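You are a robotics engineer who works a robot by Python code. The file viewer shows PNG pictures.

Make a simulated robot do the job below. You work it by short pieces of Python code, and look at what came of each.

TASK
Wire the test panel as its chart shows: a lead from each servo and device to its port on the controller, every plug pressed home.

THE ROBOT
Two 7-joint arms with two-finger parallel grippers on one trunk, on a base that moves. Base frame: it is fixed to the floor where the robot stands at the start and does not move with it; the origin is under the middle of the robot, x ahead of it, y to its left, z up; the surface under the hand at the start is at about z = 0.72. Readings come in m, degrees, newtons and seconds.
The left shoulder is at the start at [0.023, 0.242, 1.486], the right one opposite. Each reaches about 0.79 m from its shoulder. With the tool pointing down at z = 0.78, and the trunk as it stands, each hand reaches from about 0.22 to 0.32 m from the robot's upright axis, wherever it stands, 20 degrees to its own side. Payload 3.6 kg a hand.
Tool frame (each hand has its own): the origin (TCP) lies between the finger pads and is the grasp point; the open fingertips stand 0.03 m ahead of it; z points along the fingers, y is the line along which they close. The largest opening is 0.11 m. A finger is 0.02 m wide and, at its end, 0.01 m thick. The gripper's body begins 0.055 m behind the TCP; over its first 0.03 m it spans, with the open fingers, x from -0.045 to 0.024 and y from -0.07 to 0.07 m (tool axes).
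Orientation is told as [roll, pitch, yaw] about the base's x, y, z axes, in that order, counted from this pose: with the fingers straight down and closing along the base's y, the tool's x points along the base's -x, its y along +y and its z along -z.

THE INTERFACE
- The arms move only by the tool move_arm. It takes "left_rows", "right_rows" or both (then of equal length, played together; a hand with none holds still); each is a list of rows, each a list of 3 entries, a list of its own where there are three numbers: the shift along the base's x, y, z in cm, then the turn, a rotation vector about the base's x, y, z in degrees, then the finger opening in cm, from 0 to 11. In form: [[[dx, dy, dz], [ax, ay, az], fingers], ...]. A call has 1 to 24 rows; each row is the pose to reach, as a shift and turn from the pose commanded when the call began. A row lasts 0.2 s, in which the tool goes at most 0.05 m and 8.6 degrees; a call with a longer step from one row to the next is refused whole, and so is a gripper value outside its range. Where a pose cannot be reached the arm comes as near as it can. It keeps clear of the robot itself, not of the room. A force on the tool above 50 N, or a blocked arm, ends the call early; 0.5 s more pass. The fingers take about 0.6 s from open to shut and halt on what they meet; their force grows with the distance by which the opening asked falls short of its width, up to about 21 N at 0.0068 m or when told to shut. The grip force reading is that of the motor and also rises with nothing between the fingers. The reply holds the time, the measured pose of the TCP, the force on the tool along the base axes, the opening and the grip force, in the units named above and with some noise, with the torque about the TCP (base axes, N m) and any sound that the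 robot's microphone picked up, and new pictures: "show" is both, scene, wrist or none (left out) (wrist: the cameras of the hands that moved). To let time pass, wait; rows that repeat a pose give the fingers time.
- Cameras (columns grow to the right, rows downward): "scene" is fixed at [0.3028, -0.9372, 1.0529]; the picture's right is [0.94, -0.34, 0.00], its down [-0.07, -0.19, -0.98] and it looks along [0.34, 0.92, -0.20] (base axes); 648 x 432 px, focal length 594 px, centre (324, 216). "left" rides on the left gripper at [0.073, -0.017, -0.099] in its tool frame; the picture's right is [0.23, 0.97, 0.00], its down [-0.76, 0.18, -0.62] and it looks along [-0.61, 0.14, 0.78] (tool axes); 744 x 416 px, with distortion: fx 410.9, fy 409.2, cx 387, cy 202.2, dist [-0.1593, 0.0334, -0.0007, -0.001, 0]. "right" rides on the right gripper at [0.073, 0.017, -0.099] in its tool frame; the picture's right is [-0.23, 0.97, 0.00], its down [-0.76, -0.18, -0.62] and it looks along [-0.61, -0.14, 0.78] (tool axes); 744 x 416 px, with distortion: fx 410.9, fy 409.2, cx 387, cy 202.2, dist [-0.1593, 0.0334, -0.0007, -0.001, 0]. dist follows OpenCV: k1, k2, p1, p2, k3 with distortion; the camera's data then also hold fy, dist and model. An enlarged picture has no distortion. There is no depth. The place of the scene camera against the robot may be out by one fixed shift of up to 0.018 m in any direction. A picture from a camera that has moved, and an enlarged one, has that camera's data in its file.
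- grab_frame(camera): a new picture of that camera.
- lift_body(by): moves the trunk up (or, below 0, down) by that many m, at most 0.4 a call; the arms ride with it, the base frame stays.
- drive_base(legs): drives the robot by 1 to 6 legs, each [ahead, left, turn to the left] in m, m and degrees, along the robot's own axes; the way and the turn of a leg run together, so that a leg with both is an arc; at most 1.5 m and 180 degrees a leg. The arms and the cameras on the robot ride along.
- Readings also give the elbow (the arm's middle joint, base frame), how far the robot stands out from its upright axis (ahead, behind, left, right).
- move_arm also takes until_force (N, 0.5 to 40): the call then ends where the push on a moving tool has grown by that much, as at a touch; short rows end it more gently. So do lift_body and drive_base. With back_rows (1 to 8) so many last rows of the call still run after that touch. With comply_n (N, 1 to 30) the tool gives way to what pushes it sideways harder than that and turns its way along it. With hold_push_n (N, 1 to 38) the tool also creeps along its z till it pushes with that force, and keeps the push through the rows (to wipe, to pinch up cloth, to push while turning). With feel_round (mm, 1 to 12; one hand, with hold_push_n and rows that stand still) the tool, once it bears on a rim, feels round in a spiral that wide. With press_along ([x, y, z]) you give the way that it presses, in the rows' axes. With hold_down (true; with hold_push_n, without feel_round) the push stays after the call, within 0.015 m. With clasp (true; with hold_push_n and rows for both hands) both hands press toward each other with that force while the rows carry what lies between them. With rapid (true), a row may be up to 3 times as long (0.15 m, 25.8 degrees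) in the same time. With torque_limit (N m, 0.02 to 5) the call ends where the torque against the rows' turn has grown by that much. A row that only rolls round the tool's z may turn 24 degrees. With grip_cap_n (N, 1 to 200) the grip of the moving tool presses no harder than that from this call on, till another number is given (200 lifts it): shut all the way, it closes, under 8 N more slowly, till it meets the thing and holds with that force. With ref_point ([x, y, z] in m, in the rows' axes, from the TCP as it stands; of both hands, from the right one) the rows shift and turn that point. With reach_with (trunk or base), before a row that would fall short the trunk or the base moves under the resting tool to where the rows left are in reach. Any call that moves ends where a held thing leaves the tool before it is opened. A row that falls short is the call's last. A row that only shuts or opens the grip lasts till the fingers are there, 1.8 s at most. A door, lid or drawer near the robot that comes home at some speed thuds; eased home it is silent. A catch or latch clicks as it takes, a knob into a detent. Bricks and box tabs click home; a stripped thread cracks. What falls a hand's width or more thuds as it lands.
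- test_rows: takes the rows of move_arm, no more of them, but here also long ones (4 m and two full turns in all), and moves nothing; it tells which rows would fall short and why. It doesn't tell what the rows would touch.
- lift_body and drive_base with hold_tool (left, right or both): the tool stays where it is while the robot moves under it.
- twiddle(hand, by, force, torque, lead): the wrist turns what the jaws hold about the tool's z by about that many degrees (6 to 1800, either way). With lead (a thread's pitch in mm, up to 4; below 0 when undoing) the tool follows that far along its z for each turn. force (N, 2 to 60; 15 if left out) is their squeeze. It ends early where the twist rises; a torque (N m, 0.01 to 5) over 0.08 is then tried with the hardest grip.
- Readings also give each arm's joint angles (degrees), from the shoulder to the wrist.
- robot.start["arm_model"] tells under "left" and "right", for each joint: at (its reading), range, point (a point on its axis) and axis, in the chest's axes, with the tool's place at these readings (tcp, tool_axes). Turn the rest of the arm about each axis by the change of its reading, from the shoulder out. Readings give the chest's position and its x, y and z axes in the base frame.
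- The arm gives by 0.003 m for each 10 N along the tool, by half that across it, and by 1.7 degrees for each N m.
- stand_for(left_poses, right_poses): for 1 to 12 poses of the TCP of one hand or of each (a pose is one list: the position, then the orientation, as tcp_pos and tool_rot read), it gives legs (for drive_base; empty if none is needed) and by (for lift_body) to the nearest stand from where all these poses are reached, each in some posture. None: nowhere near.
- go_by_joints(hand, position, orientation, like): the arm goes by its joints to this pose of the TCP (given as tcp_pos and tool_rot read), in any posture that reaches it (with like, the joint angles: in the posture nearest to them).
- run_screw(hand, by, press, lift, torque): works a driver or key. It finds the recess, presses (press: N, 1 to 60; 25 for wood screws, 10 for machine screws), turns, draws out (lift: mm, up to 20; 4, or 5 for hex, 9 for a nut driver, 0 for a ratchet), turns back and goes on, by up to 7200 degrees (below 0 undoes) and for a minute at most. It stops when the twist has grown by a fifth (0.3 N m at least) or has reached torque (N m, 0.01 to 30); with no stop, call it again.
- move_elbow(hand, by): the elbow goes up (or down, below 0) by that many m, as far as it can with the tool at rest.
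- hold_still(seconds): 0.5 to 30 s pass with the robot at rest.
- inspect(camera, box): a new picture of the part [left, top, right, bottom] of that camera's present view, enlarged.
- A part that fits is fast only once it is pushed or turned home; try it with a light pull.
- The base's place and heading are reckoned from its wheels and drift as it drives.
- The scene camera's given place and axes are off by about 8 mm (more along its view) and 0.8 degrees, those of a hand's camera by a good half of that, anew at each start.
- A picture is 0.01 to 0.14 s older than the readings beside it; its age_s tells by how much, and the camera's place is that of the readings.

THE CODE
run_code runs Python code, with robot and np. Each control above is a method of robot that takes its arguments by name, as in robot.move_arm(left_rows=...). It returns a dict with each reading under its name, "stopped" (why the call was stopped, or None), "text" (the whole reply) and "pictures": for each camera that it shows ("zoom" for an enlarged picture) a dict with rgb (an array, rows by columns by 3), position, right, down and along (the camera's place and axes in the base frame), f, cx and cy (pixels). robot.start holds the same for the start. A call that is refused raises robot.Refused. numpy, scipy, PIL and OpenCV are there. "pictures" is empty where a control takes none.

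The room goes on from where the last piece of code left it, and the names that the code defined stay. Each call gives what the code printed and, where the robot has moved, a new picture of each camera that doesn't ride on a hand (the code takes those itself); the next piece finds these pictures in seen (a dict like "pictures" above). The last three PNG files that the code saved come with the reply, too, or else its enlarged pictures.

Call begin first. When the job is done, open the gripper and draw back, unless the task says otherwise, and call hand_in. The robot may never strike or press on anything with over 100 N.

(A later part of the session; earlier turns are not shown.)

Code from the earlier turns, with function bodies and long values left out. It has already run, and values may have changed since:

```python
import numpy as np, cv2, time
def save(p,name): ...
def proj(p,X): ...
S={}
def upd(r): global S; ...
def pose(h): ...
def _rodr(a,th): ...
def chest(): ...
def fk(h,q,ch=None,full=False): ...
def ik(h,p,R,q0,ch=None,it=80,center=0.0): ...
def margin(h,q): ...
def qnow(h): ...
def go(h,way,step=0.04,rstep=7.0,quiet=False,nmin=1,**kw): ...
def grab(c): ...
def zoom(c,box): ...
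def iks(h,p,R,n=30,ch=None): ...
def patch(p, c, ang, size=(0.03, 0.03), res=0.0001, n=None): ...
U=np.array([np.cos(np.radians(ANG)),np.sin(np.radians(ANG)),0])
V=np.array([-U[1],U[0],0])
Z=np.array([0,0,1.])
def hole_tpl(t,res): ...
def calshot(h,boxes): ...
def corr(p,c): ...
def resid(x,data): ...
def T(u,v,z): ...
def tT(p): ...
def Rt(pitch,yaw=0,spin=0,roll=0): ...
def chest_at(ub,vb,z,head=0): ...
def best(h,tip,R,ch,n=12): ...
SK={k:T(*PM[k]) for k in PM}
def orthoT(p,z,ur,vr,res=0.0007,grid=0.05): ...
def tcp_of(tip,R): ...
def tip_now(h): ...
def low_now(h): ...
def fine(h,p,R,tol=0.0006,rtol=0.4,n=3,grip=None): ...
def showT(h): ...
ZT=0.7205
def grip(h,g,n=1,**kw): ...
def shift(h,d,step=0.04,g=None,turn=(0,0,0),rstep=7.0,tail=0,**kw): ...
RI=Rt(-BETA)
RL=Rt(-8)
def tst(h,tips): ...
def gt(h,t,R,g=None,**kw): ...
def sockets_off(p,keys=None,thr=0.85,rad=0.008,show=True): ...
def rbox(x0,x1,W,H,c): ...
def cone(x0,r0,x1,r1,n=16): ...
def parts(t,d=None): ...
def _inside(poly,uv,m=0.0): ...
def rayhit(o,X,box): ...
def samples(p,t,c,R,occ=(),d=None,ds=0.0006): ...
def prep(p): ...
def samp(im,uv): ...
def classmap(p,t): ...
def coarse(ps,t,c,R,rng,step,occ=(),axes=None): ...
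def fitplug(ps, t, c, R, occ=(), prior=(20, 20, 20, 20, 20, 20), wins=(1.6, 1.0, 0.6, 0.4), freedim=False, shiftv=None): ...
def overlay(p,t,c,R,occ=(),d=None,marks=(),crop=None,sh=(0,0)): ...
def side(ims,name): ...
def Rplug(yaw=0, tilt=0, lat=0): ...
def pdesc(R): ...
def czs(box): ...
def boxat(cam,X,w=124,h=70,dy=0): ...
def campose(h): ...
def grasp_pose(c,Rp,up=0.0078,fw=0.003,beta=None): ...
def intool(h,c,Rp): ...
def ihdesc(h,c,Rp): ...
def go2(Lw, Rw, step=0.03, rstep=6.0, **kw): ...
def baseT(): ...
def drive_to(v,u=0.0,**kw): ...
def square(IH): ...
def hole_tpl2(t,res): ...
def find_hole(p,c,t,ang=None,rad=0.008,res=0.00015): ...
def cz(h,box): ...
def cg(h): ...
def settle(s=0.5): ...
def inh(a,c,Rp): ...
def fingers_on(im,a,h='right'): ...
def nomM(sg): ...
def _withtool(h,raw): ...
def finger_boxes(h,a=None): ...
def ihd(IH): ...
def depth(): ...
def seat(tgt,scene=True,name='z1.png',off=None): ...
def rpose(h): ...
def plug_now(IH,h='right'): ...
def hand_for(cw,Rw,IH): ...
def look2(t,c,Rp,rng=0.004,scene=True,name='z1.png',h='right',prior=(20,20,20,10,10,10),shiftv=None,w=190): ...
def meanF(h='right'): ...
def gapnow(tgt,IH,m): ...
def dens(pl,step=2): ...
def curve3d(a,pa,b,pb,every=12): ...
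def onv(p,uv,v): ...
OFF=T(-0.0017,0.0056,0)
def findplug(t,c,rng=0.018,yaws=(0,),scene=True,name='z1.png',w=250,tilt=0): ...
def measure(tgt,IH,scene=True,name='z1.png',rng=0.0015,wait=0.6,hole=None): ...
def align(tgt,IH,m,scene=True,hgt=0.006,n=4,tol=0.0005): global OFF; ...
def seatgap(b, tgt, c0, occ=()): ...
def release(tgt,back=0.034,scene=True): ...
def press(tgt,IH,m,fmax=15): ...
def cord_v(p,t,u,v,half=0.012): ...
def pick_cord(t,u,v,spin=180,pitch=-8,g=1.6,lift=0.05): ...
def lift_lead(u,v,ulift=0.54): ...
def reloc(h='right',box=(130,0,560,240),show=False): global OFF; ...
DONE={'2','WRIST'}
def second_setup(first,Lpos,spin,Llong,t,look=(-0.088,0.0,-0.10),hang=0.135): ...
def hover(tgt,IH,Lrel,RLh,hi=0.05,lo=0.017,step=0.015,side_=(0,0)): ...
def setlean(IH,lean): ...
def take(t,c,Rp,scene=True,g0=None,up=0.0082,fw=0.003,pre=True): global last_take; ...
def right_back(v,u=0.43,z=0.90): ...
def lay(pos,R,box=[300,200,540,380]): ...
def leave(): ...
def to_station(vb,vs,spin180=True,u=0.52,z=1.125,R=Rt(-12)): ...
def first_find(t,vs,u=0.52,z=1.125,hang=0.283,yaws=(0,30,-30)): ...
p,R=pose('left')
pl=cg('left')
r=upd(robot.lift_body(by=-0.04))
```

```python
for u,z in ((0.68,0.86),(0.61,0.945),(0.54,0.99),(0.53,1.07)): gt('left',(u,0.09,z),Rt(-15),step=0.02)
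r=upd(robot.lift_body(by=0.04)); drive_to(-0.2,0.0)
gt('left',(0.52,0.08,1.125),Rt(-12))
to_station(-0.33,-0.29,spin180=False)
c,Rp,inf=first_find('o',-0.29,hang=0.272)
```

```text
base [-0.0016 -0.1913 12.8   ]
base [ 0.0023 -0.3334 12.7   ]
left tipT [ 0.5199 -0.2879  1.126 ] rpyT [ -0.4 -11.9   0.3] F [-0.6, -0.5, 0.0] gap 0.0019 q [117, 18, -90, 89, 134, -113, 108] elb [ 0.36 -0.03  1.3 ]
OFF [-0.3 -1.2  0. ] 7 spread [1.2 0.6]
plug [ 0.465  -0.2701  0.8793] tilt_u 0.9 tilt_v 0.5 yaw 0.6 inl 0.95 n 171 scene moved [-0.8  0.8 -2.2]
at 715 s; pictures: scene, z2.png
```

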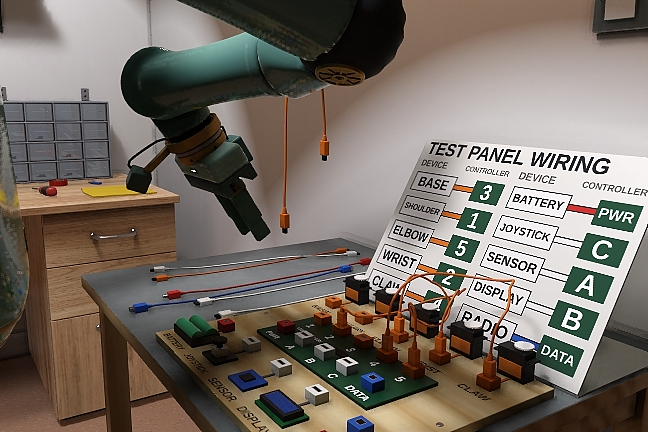

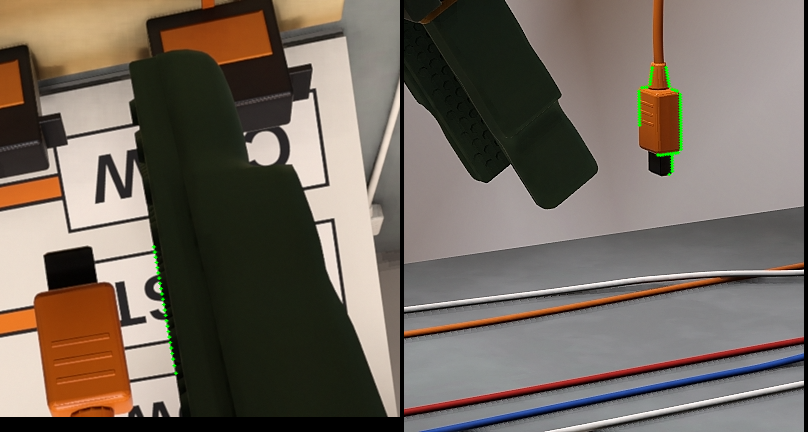

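```python
gt('right',(0.43,-0.288,0.903),RI,3.2); settle()
c,Rp,inf=findplug('o',T(0.485,-0.288,0.879),0.012,yaws=(0,25,-25),name='z2.png')
```

```text
plug [ 0.4744 -0.2893  0.8794] tilt_u 0.7 tilt_v -0.0 yaw -1.9 inl 0.86 n 272 scene moved [-0.8  0.3 -0.6]
at 717 s; pictures: scene, z2.png
```

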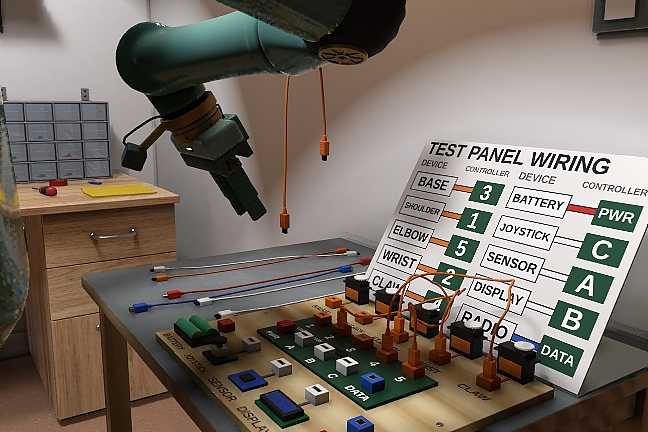

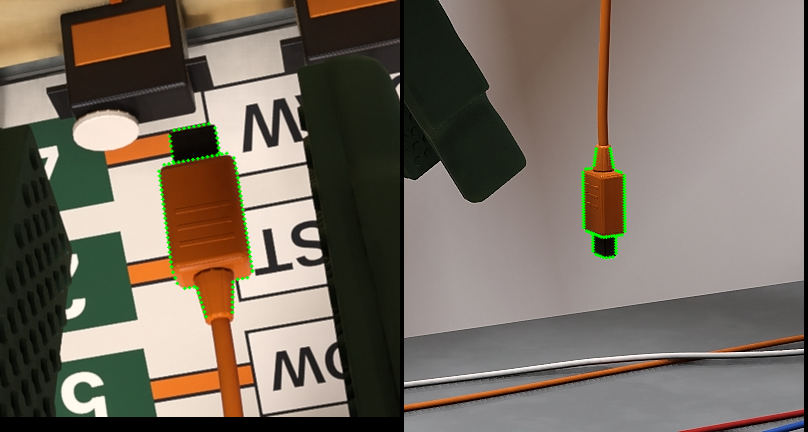

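```python
Llong=tip_now('left')[2]-c[2]; print(Llong)
IH=take('o',c,Rp,pre=False,up=0.009)
if IH is not None:
    tgt='1'; ok=hover(tgt,IH,(0.04,0.015,Llong-0.008),RL,hi=0.06); showT('left'); showT('right')
    if ok: m=measure(tgt,IH,wait=1.0,name=None); m=align(tgt,IH,m,hgt=0.007,tol=0.0006); side([last_take]+m['ims'],'z1.png')
```

```text
0.2474556021167733
plug [ 0.4737 -0.2913  0.8803] tilt_u 1.4 tilt_v -0.2 yaw -2.7 sc 3.1 inl 0.85 n 181 | fingertip (up,w,fw) [7.3 0.3 3.2] lean 31.2 side -0.2 twist -0.4 [ 0.2 -0. ]
held: fingertip (up,w,fw) [10.5  0.3  0.9] lean 31.8 side 0.0 twist 0.0 inl 0.98/61 gap 0.0119
left tipT [ 0.5697 -0.2912  0.9934] rpyT [-0.4 -8.  -0. ] F [-0.1, 0.2, -0.3] gap 0.0019 q [100, 14, -92, 76, 118, -103, 95] elb [ 0.38 -0.05  1.21]
right tipT [ 0.5304 -0.3031  0.7784] rpyT [  0.2 -31.5  -0.1] F [0.9, -0.3, 0.9] gap 0.0119 q [72, 3, -102, 79, 58, -84, 116] elb [ 0.34 -0.57  1.06]
hole [ 0.8 -1. ] sc 0.99 dplug [ 0.1  0.  -0.1] inl 0.94/51 HAND [-0.9  1.5  9.7] | sc 3.0 tilt_u 0.3 tilt_v -0.5 yaw 0.1 inl 0.88/104 BOTH [-1.9  1.7 10.4]
hole [-0.8 -1.3] sc 0.98 dplug [ 0.1 -0.  -0.1] inl 0.90/51 HAND [2.2 0.1 5.3] | sc 3.0 tilt_u 1.0 tilt_v 0.2 yaw 0.0 inl 0.85/99 BOTH [-0.1  0.5  6.8]
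at 731 s; pictures: scene, z1.png
```

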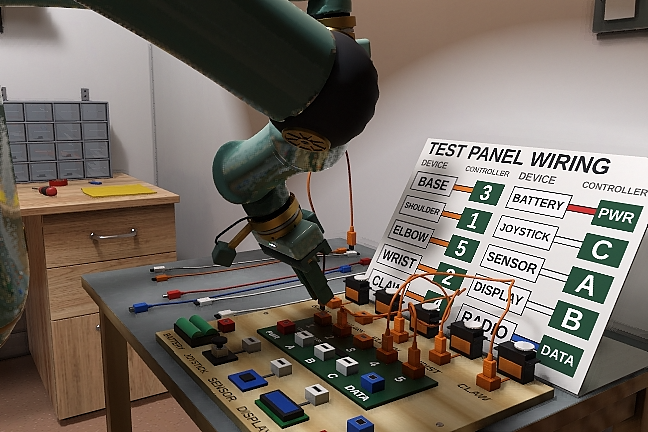

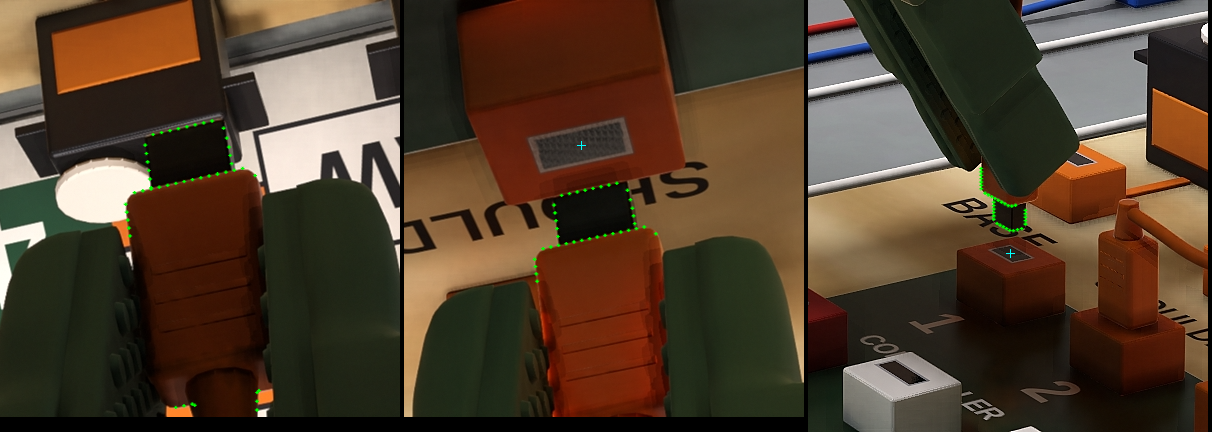

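```python
res=press(tgt,IH,m)
if res and res[0]<1.5:
    vs=release(tgt); DONE.add(tgt)
    c,Rp,inf=second_setup('1',(0.572,-0.335,0.982),-155,Llong,'o',hang=0.157)
```

```text
push: gap 4.3 F [-2.  -0.4  5. ] ; gap -1.4 F [-1.8 -1.1  7. ]; gap -0.7 F [-0.5 -0.6 10.6]; gap -0.7 F [-2.3 -1.8 13.7]; 
seat (score, gap mm) [ 0.87 -0.2 ]
left tipT [ 0.5706 -0.3349  0.9812] rpyT [   3.3    7.  -155. ] F [-0.2, -0.7, -1.0] gap 0.0018 q [86, 4, -70, 68, 107, -122, -53] elb [ 0.38 -0.1   1.14]
plug [ 0.5565 -0.3397  0.8281] tilt_u 1.3 tilt_v -0.1 yaw 22.1 inl 0.87 n 235 scene moved [0.2 0.5 0.6]
at 760 s; pictures: scene, z1.png, z2.png
```

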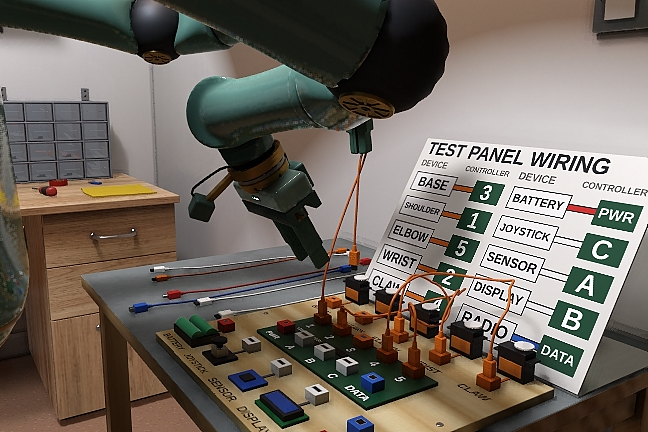

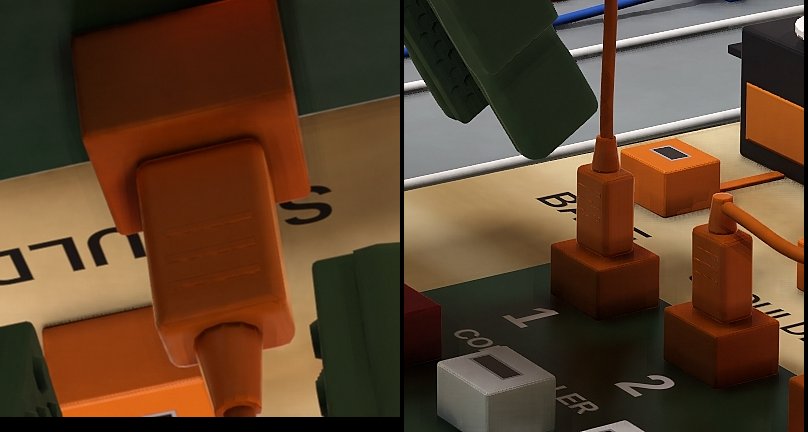

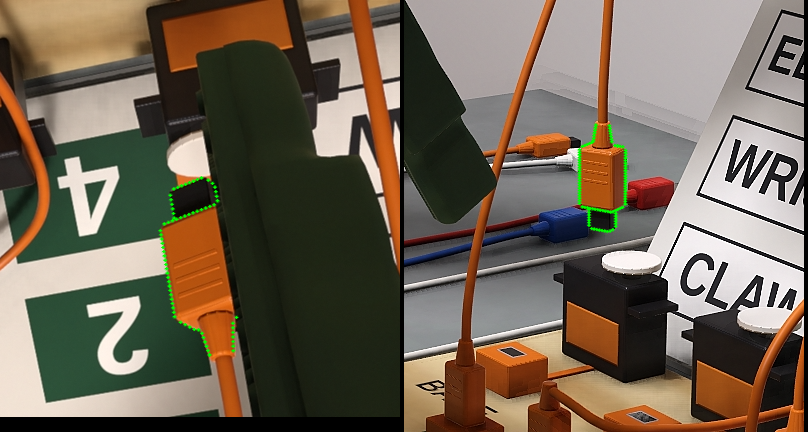

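```python
Lshort=tip_now('left')[2]-c[2]; print(Lshort)
IH=take('o',c,Rp,up=0.009,g0=2.8)
if IH is not None:
    tgt='SHOULDER'; RL2=Rt(-15,0,-150)
    ok=hover(tgt,IH,(0.045,0.02,Lshort-0.012),RL2,hi=0.06); showT('left'); showT('right')
    m=measure(tgt,IH,wait=1.0,name=None); side([last_take]+m['ims'],'z1.png'); save(czs([260,190,470,350]),'z2.png'); save(cg('right'),'r.png')
```

```text
0.1522708455809807
plug [ 0.5588 -0.3379  0.8261] tilt_u 1.3 tilt_v -0.1 yaw 23.5 sc 3.1 inl 0.92 n 225 | fingertip (up,w,fw) [7.6 2.3 2.7] lean 32.2 side -0.2 twist 1.4 [-1.4 -1.1]
held: fingertip (up,w,fw) [9.3 0.2 3.2] lean 32.2 side 0.0 twist 0.0 inl 0.91/79 gap 0.0122
left tipT [ 0.6303 -0.3032  0.8899] rpyT [   8.    13.1 -149.1] F [-0.1, 0.9, -0.1] gap 0.0019 q [77, 4, -70, 58, 82, -100, -69] elb [ 0.37 -0.1   1.1 ]
right tipT [ 0.5921 -0.3203  0.7746] rpyT [ -0.1 -32.2   0.1] F [1.4, 0.9, 0.2] gap 0.0122 q [72, 2, -99, 65, 57, -74, 102] elb [ 0.34 -0.56  1.06]
hole [-0.6 -3.7] sc 0.96 dplug [-0.1  0.2  0. ] inl 0.86/51 HAND [-0.   3.  11.1] | sc 2.5 tilt_u 1.4 tilt_v -0.2 yaw 0.1 inl 0.68/125 BOTH [-1.7  3.2 12.2]
at 772 s; pictures: scene, z1.png, z2.png, r.png
```

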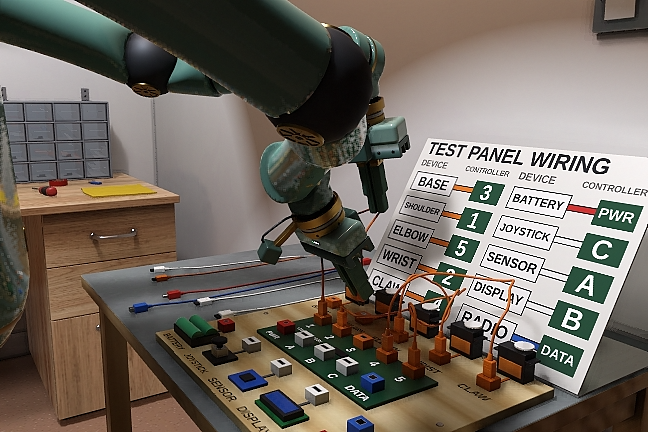

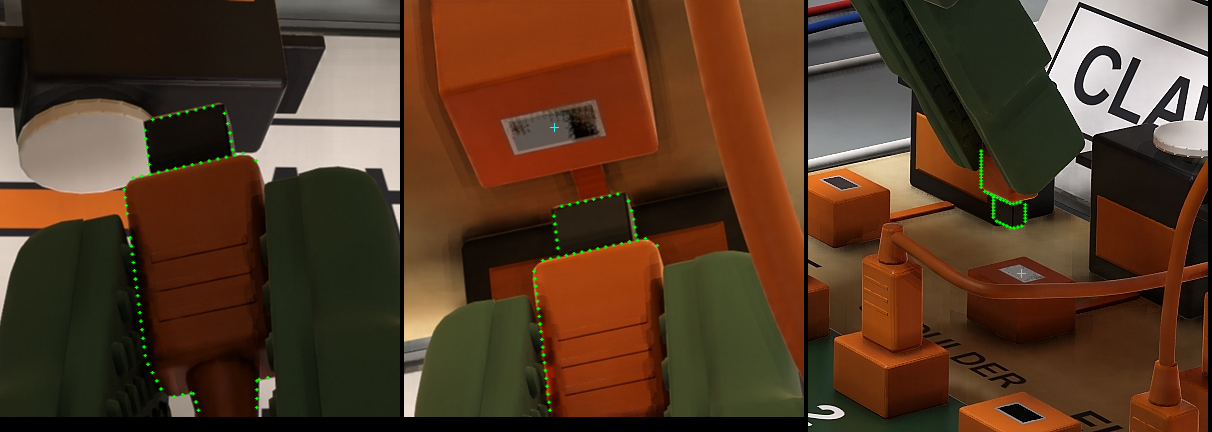

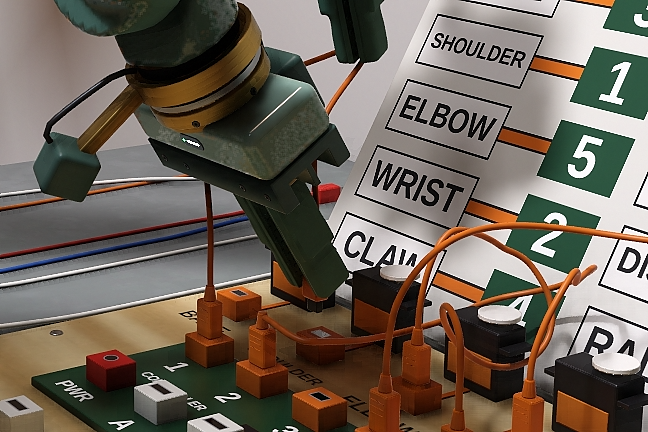

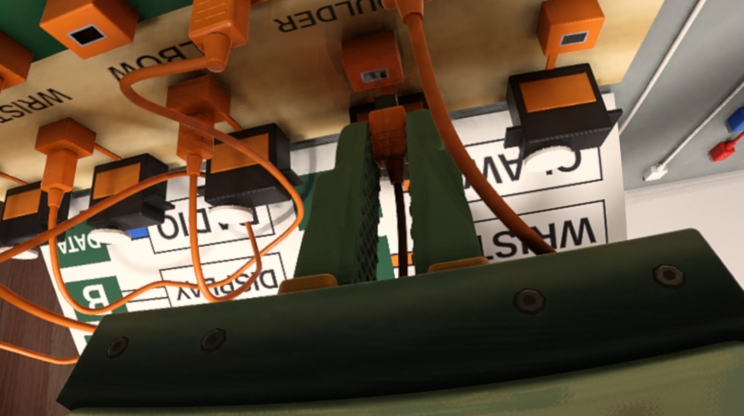

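```python
m=align(tgt,IH,m,hgt=0.007,tol=0.0006)
if m['ok']:
    res=press(tgt,IH,m)
    if res and res[0]<1.5:
        vs=release(tgt); DONE.add(tgt); cv2.imwrite('z2.png',cv2.imread('z1.png'))
        r=shift('right',T(-0.018,-0.012,0.03),step=0.008,until_force=3); print(r['stopped'])
        r=shift('right',T(-0.03,-0.025,0.04),step=0.012,until_force=3); print(r['stopped'])
        gt('right',(0.43,-0.38,0.90),Rt(-25,10),8.0); settle()
        save(cg('right'),'r.png'); save(czs([260,190,470,350]),'z1.png')
```

```text
hole [-0.4 -3.8] sc 0.97 dplug [ 0. -0. -0.] inl 0.96/52 HAND [ 1.5 -0.6  6.7] | sc 2.9 tilt_u 1.4 tilt_v -0.5 yaw -0.0 inl 0.88/130 BOTH [-0.  -0.3  7.8]
push: gap 4.2 F [-1.6 -0.3  5.4] ; gap 0.1 F [-1.   0.   7.4]; gap -0.7 F [-3.4 -2.9 15.5]; 
seat (score, gap mm) [1.  0.3]
None
None
at 790 s; pictures: scene, z2.png, r.png, z1.png
```

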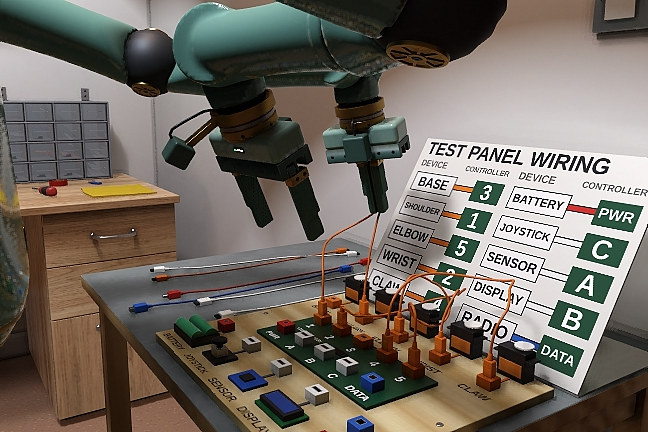

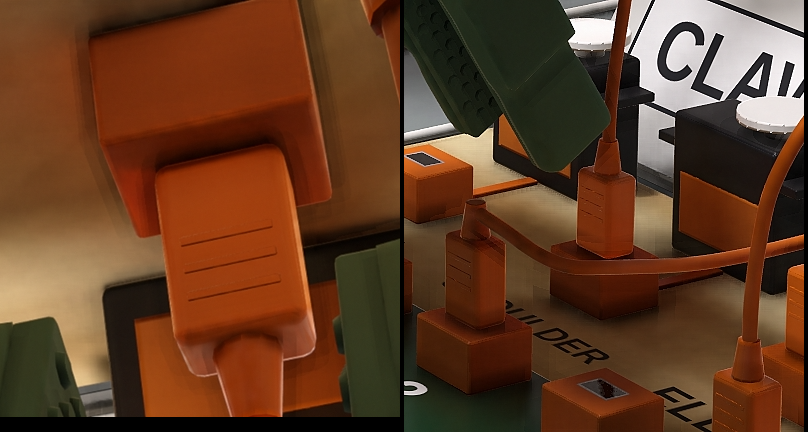

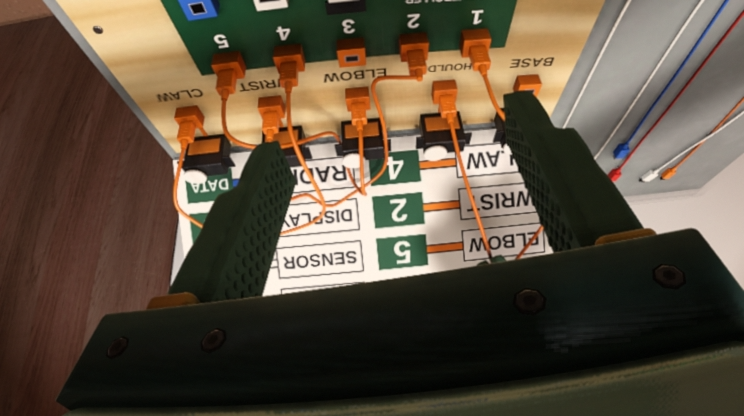

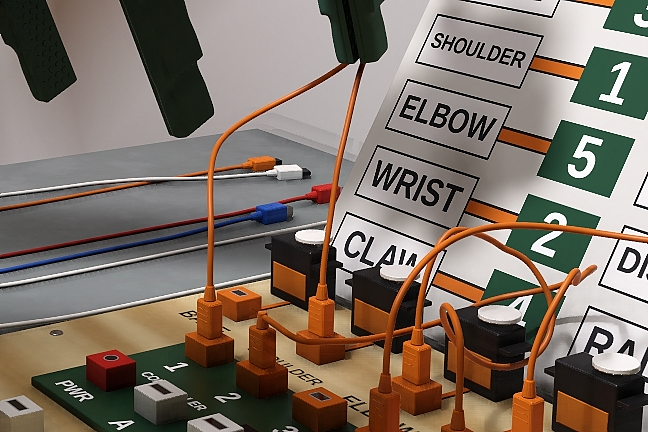

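```python
lay((0.685,-0.338,0.825),Rt(-28,0,-165),box=[260,190,470,350])
def allseats(keys,name='z2.png'):
    ims=[]
    for k in keys:
        c0=SK[k]+OFF; b=czs(boxat('scene',c0+0.008*Z,108,72)); print(k,np.round(seatgap(b,k,c0),2),end='; ')
        u=proj(b,c0).astype(int); y0=int(np.clip(u[1]-150,0,432-220)); x0=int(np.clip(u[0]-75,0,648-150)); im=b['rgb'][y0:y0+220,x0:x0+150].copy()
        im=(255*(im/255.)**0.7).astype(np.uint8); cv2.putText(im,k,(2,14),0,0.5,(255,255,0),1,cv2.LINE_AA); ims.append(im)
    print()
    rows=[np.hstack(ims[i:i+5]+[np.zeros((220,150,3),np.uint8)]*(5-len(ims[i:i+5]))) for i in range(0,len(ims),5)]
    save(cv2.resize(np.vstack(rows),None,fx=1.4,fy=1.4,interpolation=cv2.INTER_CUBIC),name)
allseats(['1','2','4','5','SHOULDER','ELBOW','WRIST','CLAW'])
```

```text
left tipT [ 0.6841 -0.3412  0.8267] rpyT [   7.7   26.7 -162.8] F [-0.6, -0.2, -0.6] gap 0.0018 q [75, -12, -77, 27, 63, -68, -99] elb [ 0.35 -0.18  1.09]
1 [0.96 0.1 ]; 2 [0.86 0.5 ]; 4 [ 0.89 -0.3 ]; 5 [ 0.92 -0.3 ]; SHOULDER [0.98 0.4 ]; ELBOW [0.96 0.6 ]; WRIST [0.96 0.5 ]; CLAW [ 0.93 -0.2 ];
at 798 s; pictures: scene, r.png, z1.png, z2.png
```

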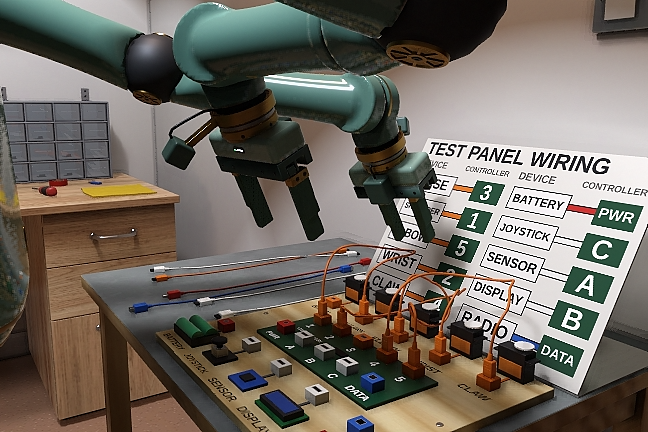

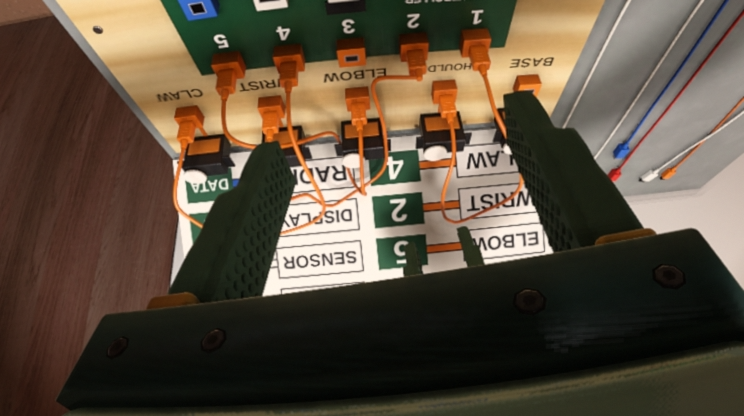

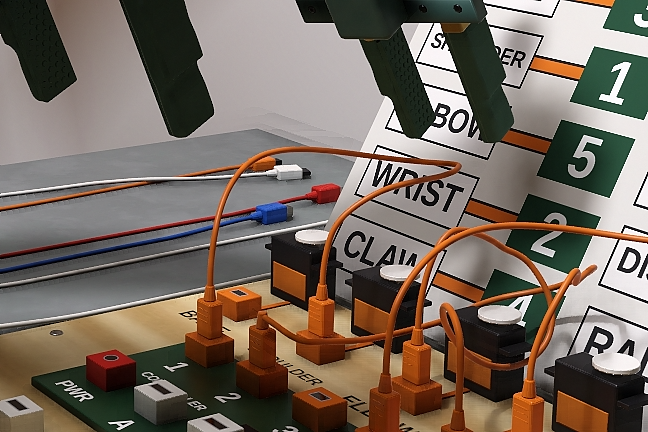

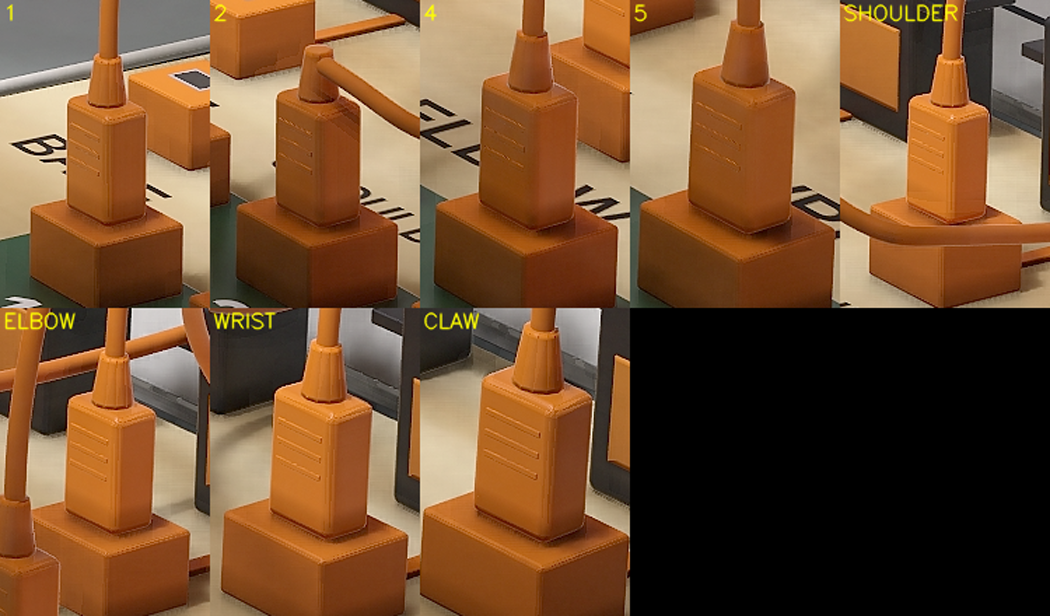

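```python
p,R=pose('left'); r=shift('left',-0.04*R[:,2],step=0.008,until_force=2.5)
gt('left',(0.55,-0.18,1.0),Rt(-8,0,270),3.0); gt('left',(0.50,-0.08,1.0),Rt(-8,0,0),3.0); gt('right',(0.42,-0.52,1.0),RI,6.0)
drive_to(-0.2,0.085); r=upd(robot.lift_body(by=-0.05)); print(r['chest position'])
gt('left',(0.71,0.05,0.87),Rt(-12),8.0); settle()
pl=cg('left'); save(orthoT(pl,0.723,(0.68,0.9),(-0.08,0.18),0.0005,0.02),'o1.png')
```

```text
base [ 0.0811 -0.2009 12.4   ]
[0.1888, -0.1653, 1.1499]
at 812 s; pictures: scene, o1.png
```

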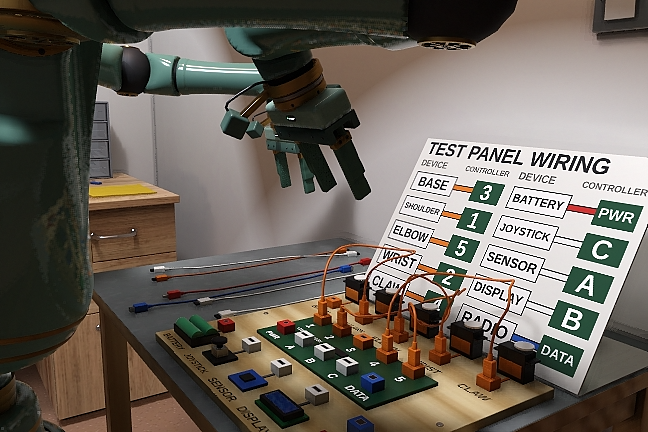

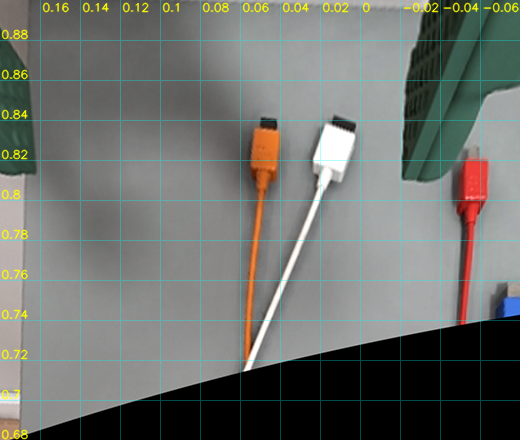

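```python
def pick_cord(t,u,v,spin=180,pitch=-8,g=1.6,lift=0.05,yaw=0,half=0.012):
    R=Rt(pitch,yaw,spin)
    gt('left',(u,v,0.82),R,g); gt('left',(u,v,0.755),R,g,step=0.02); settle()
    p=cg('left'); sg=1 if abs(spin)>90 else -1; du=sg*0.008; sl=np.tan(np.radians(yaw))
    vs=np.arange(-half,half,0.0002); us=np.arange(-0.008,0.008,0.0005)+du
    P=(u+us)[:,None,None]*U+(v+vs[None,:]+sl*us[:,None])[...,None]*V+(ZT+0.0017)*Z
    im=samp(p['rgb'].astype(np.float32),proj(p,P))
    gg=im.min(2).mean(0) if t=='w' else ((im[...,2]-im[...,0]).mean(0) if t=='b' else (im[...,0]-im[...,2]).mean(0))
    gg=gg-np.median(gg); w=np.clip(gg-0.5*gg.max(),0,None); vc=v+float((w*vs).sum()/w.sum()); con=gg.max(); wd=(w>0).sum()*0.2
    pt,Rr=p['tool']; tp=tT(pt+0.03*Rr[:,2]); print('cord at %.4f contrast %.0f width %.1f mm; fingertip'%(vc,con,wd),tp)
    if con<25 or wd>5.5: save(p,'l.png'); print('cord not sure'); return False
    shift('left',T(u-tp[0],vc-tp[1],-(tp[2]-ZT-0.012)),step=0.01)
    r=shift('left',[0,0,-0.018],step=0.001,until_force=2.5)
    if not r['stopped']: print('no touch'); return False
    shift('left',[0,0,0.0004]); grip('left',0); print('gap',S['left_finger_gap'],'low',round(low_now('left'),4))
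    shift('left',[0,0,lift],step=0.01); print('gap',S['left_finger_gap'])
    return 0.001<S['left_finger_gap']<0.004
if tst('left',[((0.785,0.027,0.82),Rt(-20,-22)),((0.785,0.027,0.72),Rt(-20,-22)),((0.79,0.115,0.725),Rt(-20,0))]):
    if pick_cord('w',0.785,0.027,spin=0,pitch=-20,g=1.3,yaw=-22,lift=0.035):
        gt('left',(0.785,0.07,0.76),Rt(-20,-10),step=0.012); gt('left',(0.795,0.117,0.74),Rt(-20,0),step=0.012)
        r=shift('left',[0,0,-0.016],step=0.002,until_force=2.5); shift('left',[0,0,0.001]); grip('left',2.0); shift('left',T(-0.02,0,0.06),step=0.012)
gt('left',(0.62,0.07,0.93),Rt(-8),9.0); settle()
pl=cg('left'); save(orthoT(pl,0.723,(0.6,0.9),(-0.08,0.18),0.0006,0.02),'o1.png')
```

```text
cord at 0.0273 contrast 104 width 2.8 mm; fingertip [0.7846 0.0236 0.7539]
gap 0.002 low 0.7202
gap 0.002
at 831 s; pictures: scene, o1.png
```

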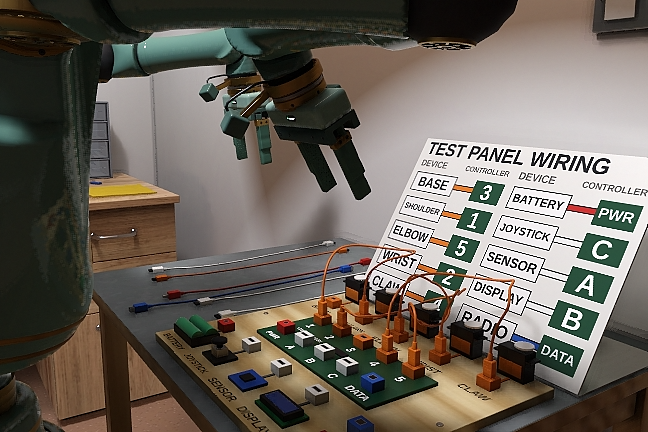

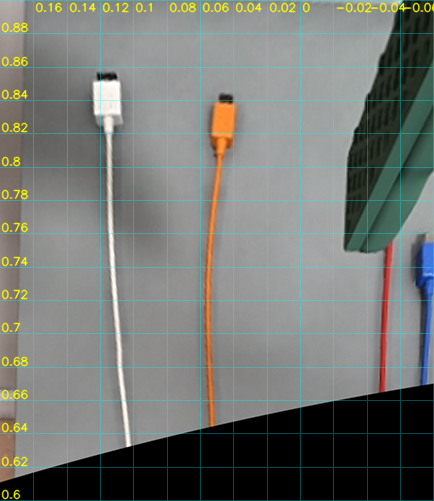

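```python
r=upd(robot.lift_body(by=0.05)); drive_to(-0.2,0.0)
gt('left',(0.54,0.055,0.93),Rt(-8,0,-90),1.6); gt('left',(0.54,0.055,0.9),Rt(-8,0,180),1.6); settle()
pl=cg('left'); save(orthoT(pl,0.722,(0.36,0.6),(-0.08,0.17),0.0006,0.02),'o1.png')
if pick_cord('o',0.548,0.054):
    lift_lead(0.548,0.054,0.57); to_station(-0.42,-0.38,u=0.50)
    c,Rp,inf=first_find('o',-0.38,u=0.50)
```

```text
base [ 0.0004 -0.2006 12.5   ]
cord at 0.0543 contrast 128 width 2.8 mm; fingertip [0.5479 0.0538 0.7589]
gap 0.0023 low 0.7199
gap 0.0023
base [ 0.0016 -0.4144 12.1   ]
left tipT [ 0.5001 -0.3818  1.1234] rpyT [ -0.1 -12.2   0.2] F [0.2, 0.4, -0.9] gap 0.0022 q [136, 15, -113, 93, 141, -89, 97] elb [ 0.33 -0.12  1.38]
OFF [-5.3 -1.3  0. ] 3 spread [1.  0.6]
plug [ 0.4786 -0.3814  0.843 ] tilt_u 2.0 tilt_v -0.6 yaw 2.5 inl 0.82 n 271 scene moved [-0.6  0.2 -0. ]
at 876 s; pictures: scene, o1.png, z2.png
```

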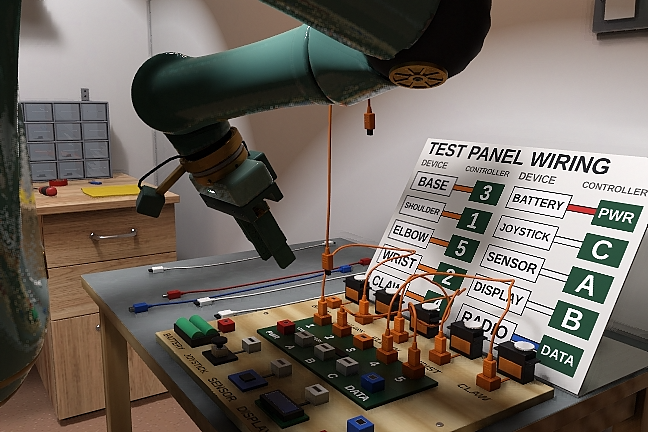

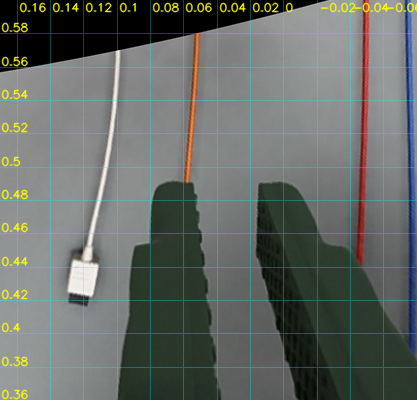

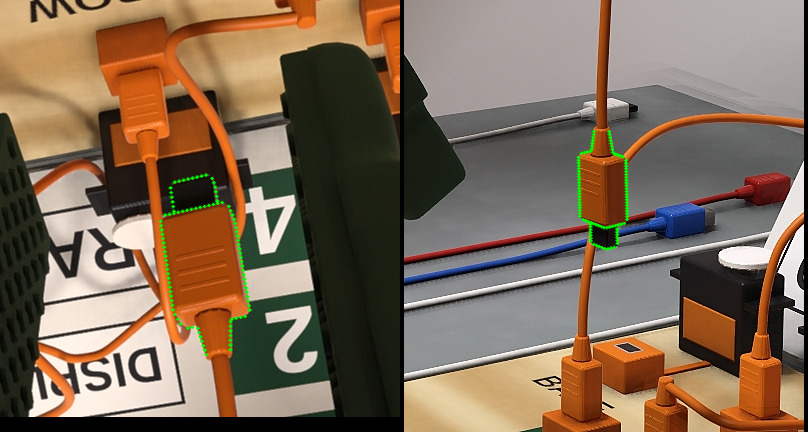

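```python
Llong=tip_now('left')[2]-c[2]; print(Llong)
IH=take('o',c,Rp,pre=False,up=0.009)
if IH is not None:
    tgt='3'; ok=hover(tgt,IH,(0.03,0.015,Llong-0.008),RL,hi=0.05); showT('left'); showT('right')
    if ok: m=measure(tgt,IH,wait=1.0,name=None); m=align(tgt,IH,m,hgt=0.007,tol=0.0006); side([last_take]+m['ims'],'z1.png'); save(cg('right'),'r.png')
```

```text
0.28038467834750025
plug [ 0.481  -0.3824  0.8441] tilt_u 2.2 tilt_v -0.8 yaw 2.9 sc 2.4 inl 0.91 n 180 | fingertip (up,w,fw) [ 7.9 -0.3  1. ] lean 32.1 side -0.1 twist 0.8 [-2.5  0.7]
held: fingertip (up,w,fw) [10.1  0.2  1.1] lean 32.1 side 0.0 twist 0.0 inl 0.89/66 gap 0.0119
left tipT [ 0.5524 -0.386   1.0281] rpyT [-0.  -7.8 -0. ] F [-0.3, 0.1, 0.3] gap 0.0022 q [121, 10, -115, 80, 134, -86, 89] elb [ 0.37 -0.15  1.3 ]
right tipT [ 0.5249 -0.3987  0.7784] rpyT [  0.2 -32.2  -0.2] F [0.1, 0.5, 0.3] gap 0.0119 q [75, 6, -105, 84, 58, -85, 120] elb [ 0.35 -0.67  1.06]
hole [-4.6 -2.1] sc 0.95 dplug [ 0.1  0.  -0.1] inl 0.91/53 HAND [-2.4  1.1  8.7] | sc 2.9 tilt_u 0.8 tilt_v -0.4 yaw -0.1 inl 0.82/111 BOTH [-4.   1.3  9.8]
hole [-5.2 -2.1] sc 0.94 dplug [ 0.1  0.1 -0. ] inl 0.92/52 HAND [1.7 0.2 5.7] | sc 2.9 tilt_u 0.8 tilt_v -0.2 yaw -0.1 inl 0.78/108 BOTH [-0.6  0.5  7.2]
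hole [-4.7 -3.4] sc 0.95 dplug [ 0.1  0.1 -0. ] inl 0.91/53 HAND [ 2.6 -0.3  6.3] | sc 2.8 tilt_u 0.3 tilt_v -0.5 yaw -0.1 inl 0.89/117 BOTH [ 0.8 -0.1  7.5]
hole [-2.6 -2.8] sc 0.94 dplug [ 0.1  0.1 -0. ] inl 0.90/52 HAND [ 0.4 -0.5  6.1] | sc 2.9 tilt_u 0.8 tilt_v -0.1 yaw -0.1 inl 0.81/102 BOTH [-0.7 -0.3  6.7]
hole [-5.8 -3. ] sc 0.94 dplug [ 0.1  0.1 -0.1] inl 0.92/53 HAND [3.  0.2 5.2] | sc 2.8 tilt_u 0.5 tilt_v -0.5 yaw -0.2 inl 0.85/120 BOTH [0.3 0.5 7. ]
at 892 s; pictures: scene, z1.png, r.png
```

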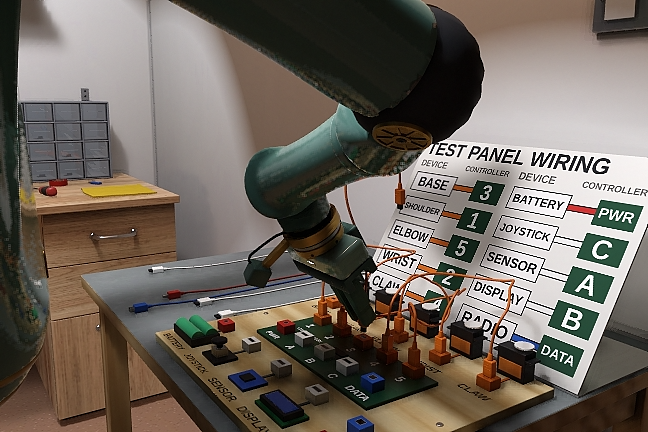

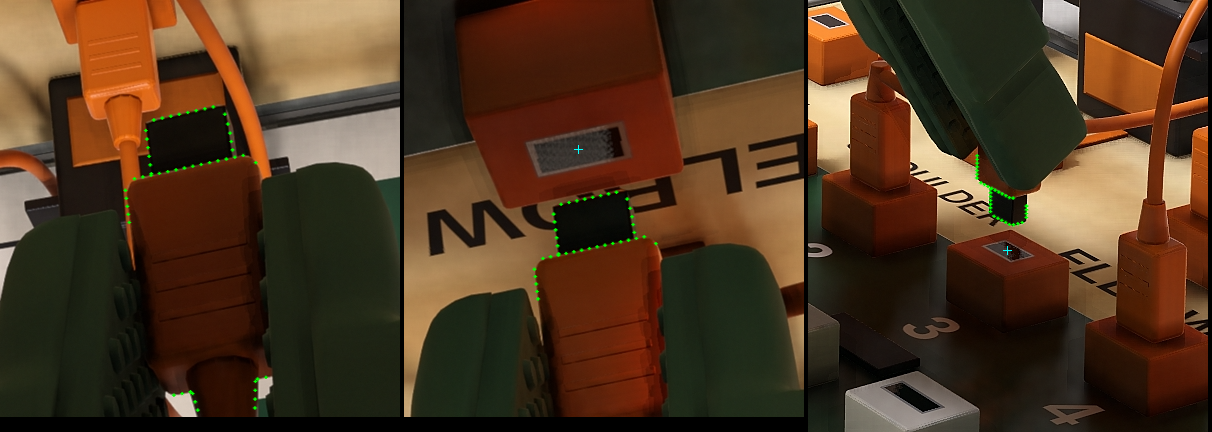

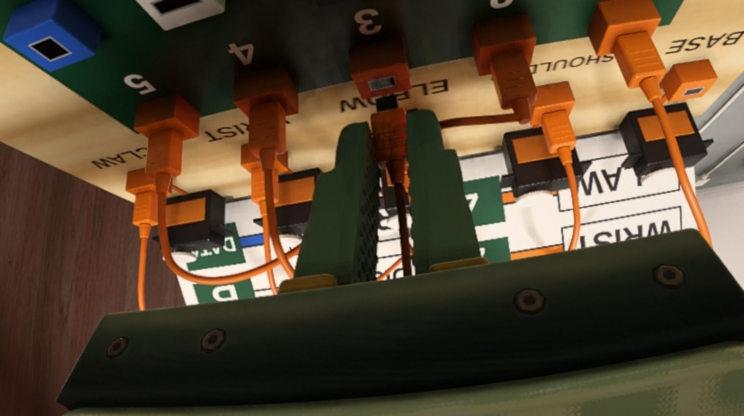

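```python
def second_setup(first,Lpos,spin,Llong,t,hang=0.122,vb=None,yaws=(0,30,-30),ru=0.43):
    s=tT(SK[first]+OFF)
    r=shift('right',T(-0.035,0,0.04),step=0.012,until_force=3)
    if r['stopped']: print('right hand met something'); return None,None,None
    gt('right',(min(ru,Lpos[0]-0.13),s[1],0.93),RI,3.2)
    top=(s[0]+0.012,s[1]+0.005,s[2]+Llong-0.012)
    gt('left',top,Rt(-8,0,spin/2),rstep=6,step=0.01); gt('left',top,Rt(-8,0,spin),rstep=6,step=0.01)
    if vb is not None:
        mid=(np.array(top)+Lpos)/2; gt('left',mid,Rt(-8,0,spin),step=0.01); drive_to(vb,hold_tool='left'); showT('left')
    r=gt('left',Lpos,Rt(-8,0,spin),step=0.006,until_force=2.5); showT('left')
    d=0.033*np.array([np.cos(np.radians(spin)),np.sin(np.radians(spin)),0]); cg_=np.array(Lpos)+d-[0,0,hang]
    gt('right',(min(ru,Lpos[0]-0.13),cg_[1],0.93),RI,3.2); gt('right',cg_+[-0.056,0,0.024],RI,3.2); settle(5)
    if vb is not None: reloc()
    return findplug(t,T(*cg_),0.021,yaws=yaws,name='z2.png')
res=press(tgt,IH,m)
if res and res[0]<1.5:
    vs=release(tgt); DONE.add(tgt)
    c,Rp,inf=second_setup('3',(0.556,-0.272,0.982),-205,Llong,'o',vb=-0.29)
```

```text
push: gap 6.8 F [-0.9 -1.1  2.1] stop; gap 3.4 F [-1.1 -1.   5. ]; gap 1.0 F [-1.8 -2.7 13.4]; 
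seat (score, gap mm) [ 0.87 -0.3 ]
base [-0.0026 -0.293  12.    ]
left tipT [ 0.5468 -0.3372  1.0015] rpyT [ -3.5   7.2 155. ] F [0.3, 0.3, -0.2] gap 0.0022 q [94, 0, -79, 69, 115, -118, -97] elb [ 0.38 -0.08  1.18]
left tipT [ 0.5557 -0.2723  0.9819] rpyT [ -3.5   7.2 155. ] F [0.1, 0.2, -0.2] gap 0.0022 q [91, 12, -79, 78, 113, -117, -100] elb [ 0.38 -0.02  1.16]
OFF [-0.  -4.1  0. ] 1 spread [0. 0.]
plug [ 0.5146 -0.2677  0.8655] tilt_u -0.9 tilt_v -2.5 yaw 12.5 inl 0.74 n 193 scene moved [ 0.8 -0.2  1.2]
at 930 s; pictures: scene, z1.png, z2.png
```

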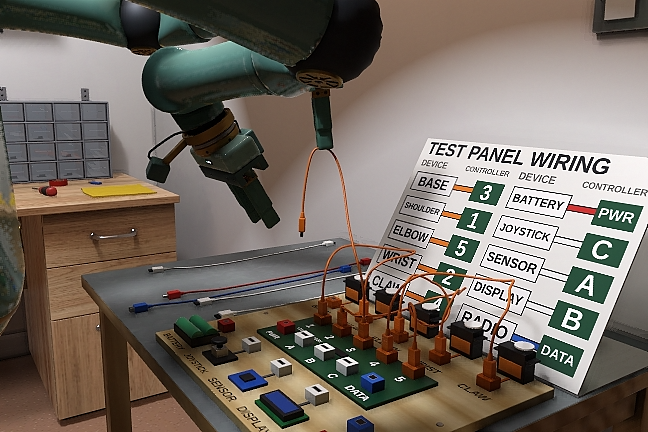

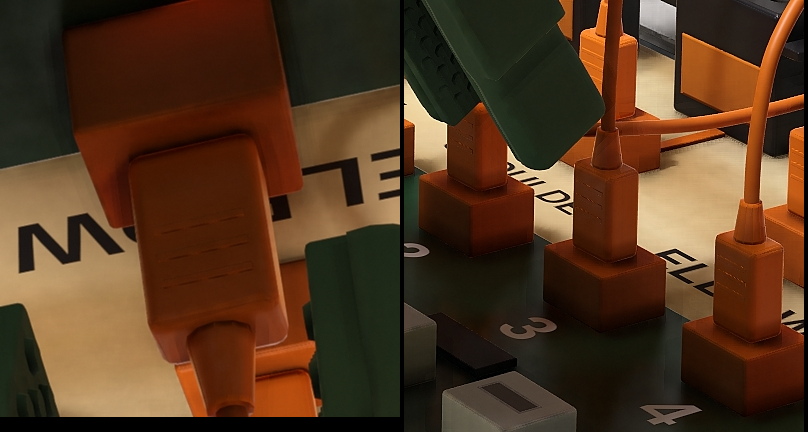

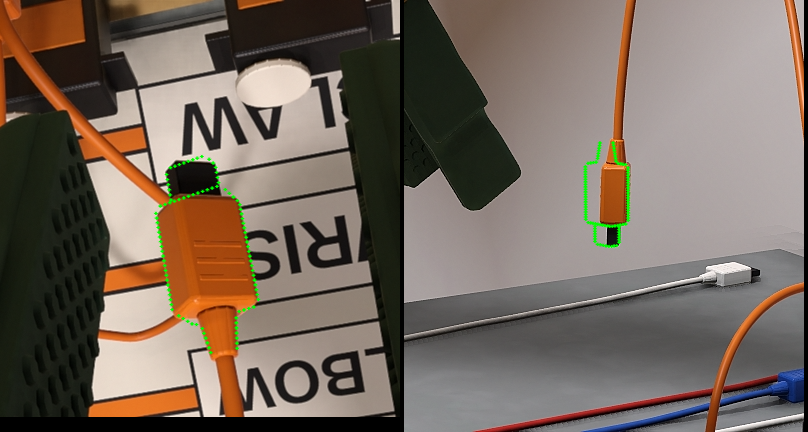

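```python
gt('left',(0.556,-0.268,0.982),Rt(-8,0,-175),rstep=3); settle(5)
c,Rp,inf=findplug('o',T(0.519,-0.275,0.865),0.015,yaws=(0,-25,25,-45),name='z2.png')
```

```text
plug [ 0.5215 -0.2817  0.8637] tilt_u -1.2 tilt_v -2.9 yaw -7.3 inl 0.89 n 216 scene moved [ 0.5 -0.4 -1.2]
at 937 s; pictures: scene, z2.png
```

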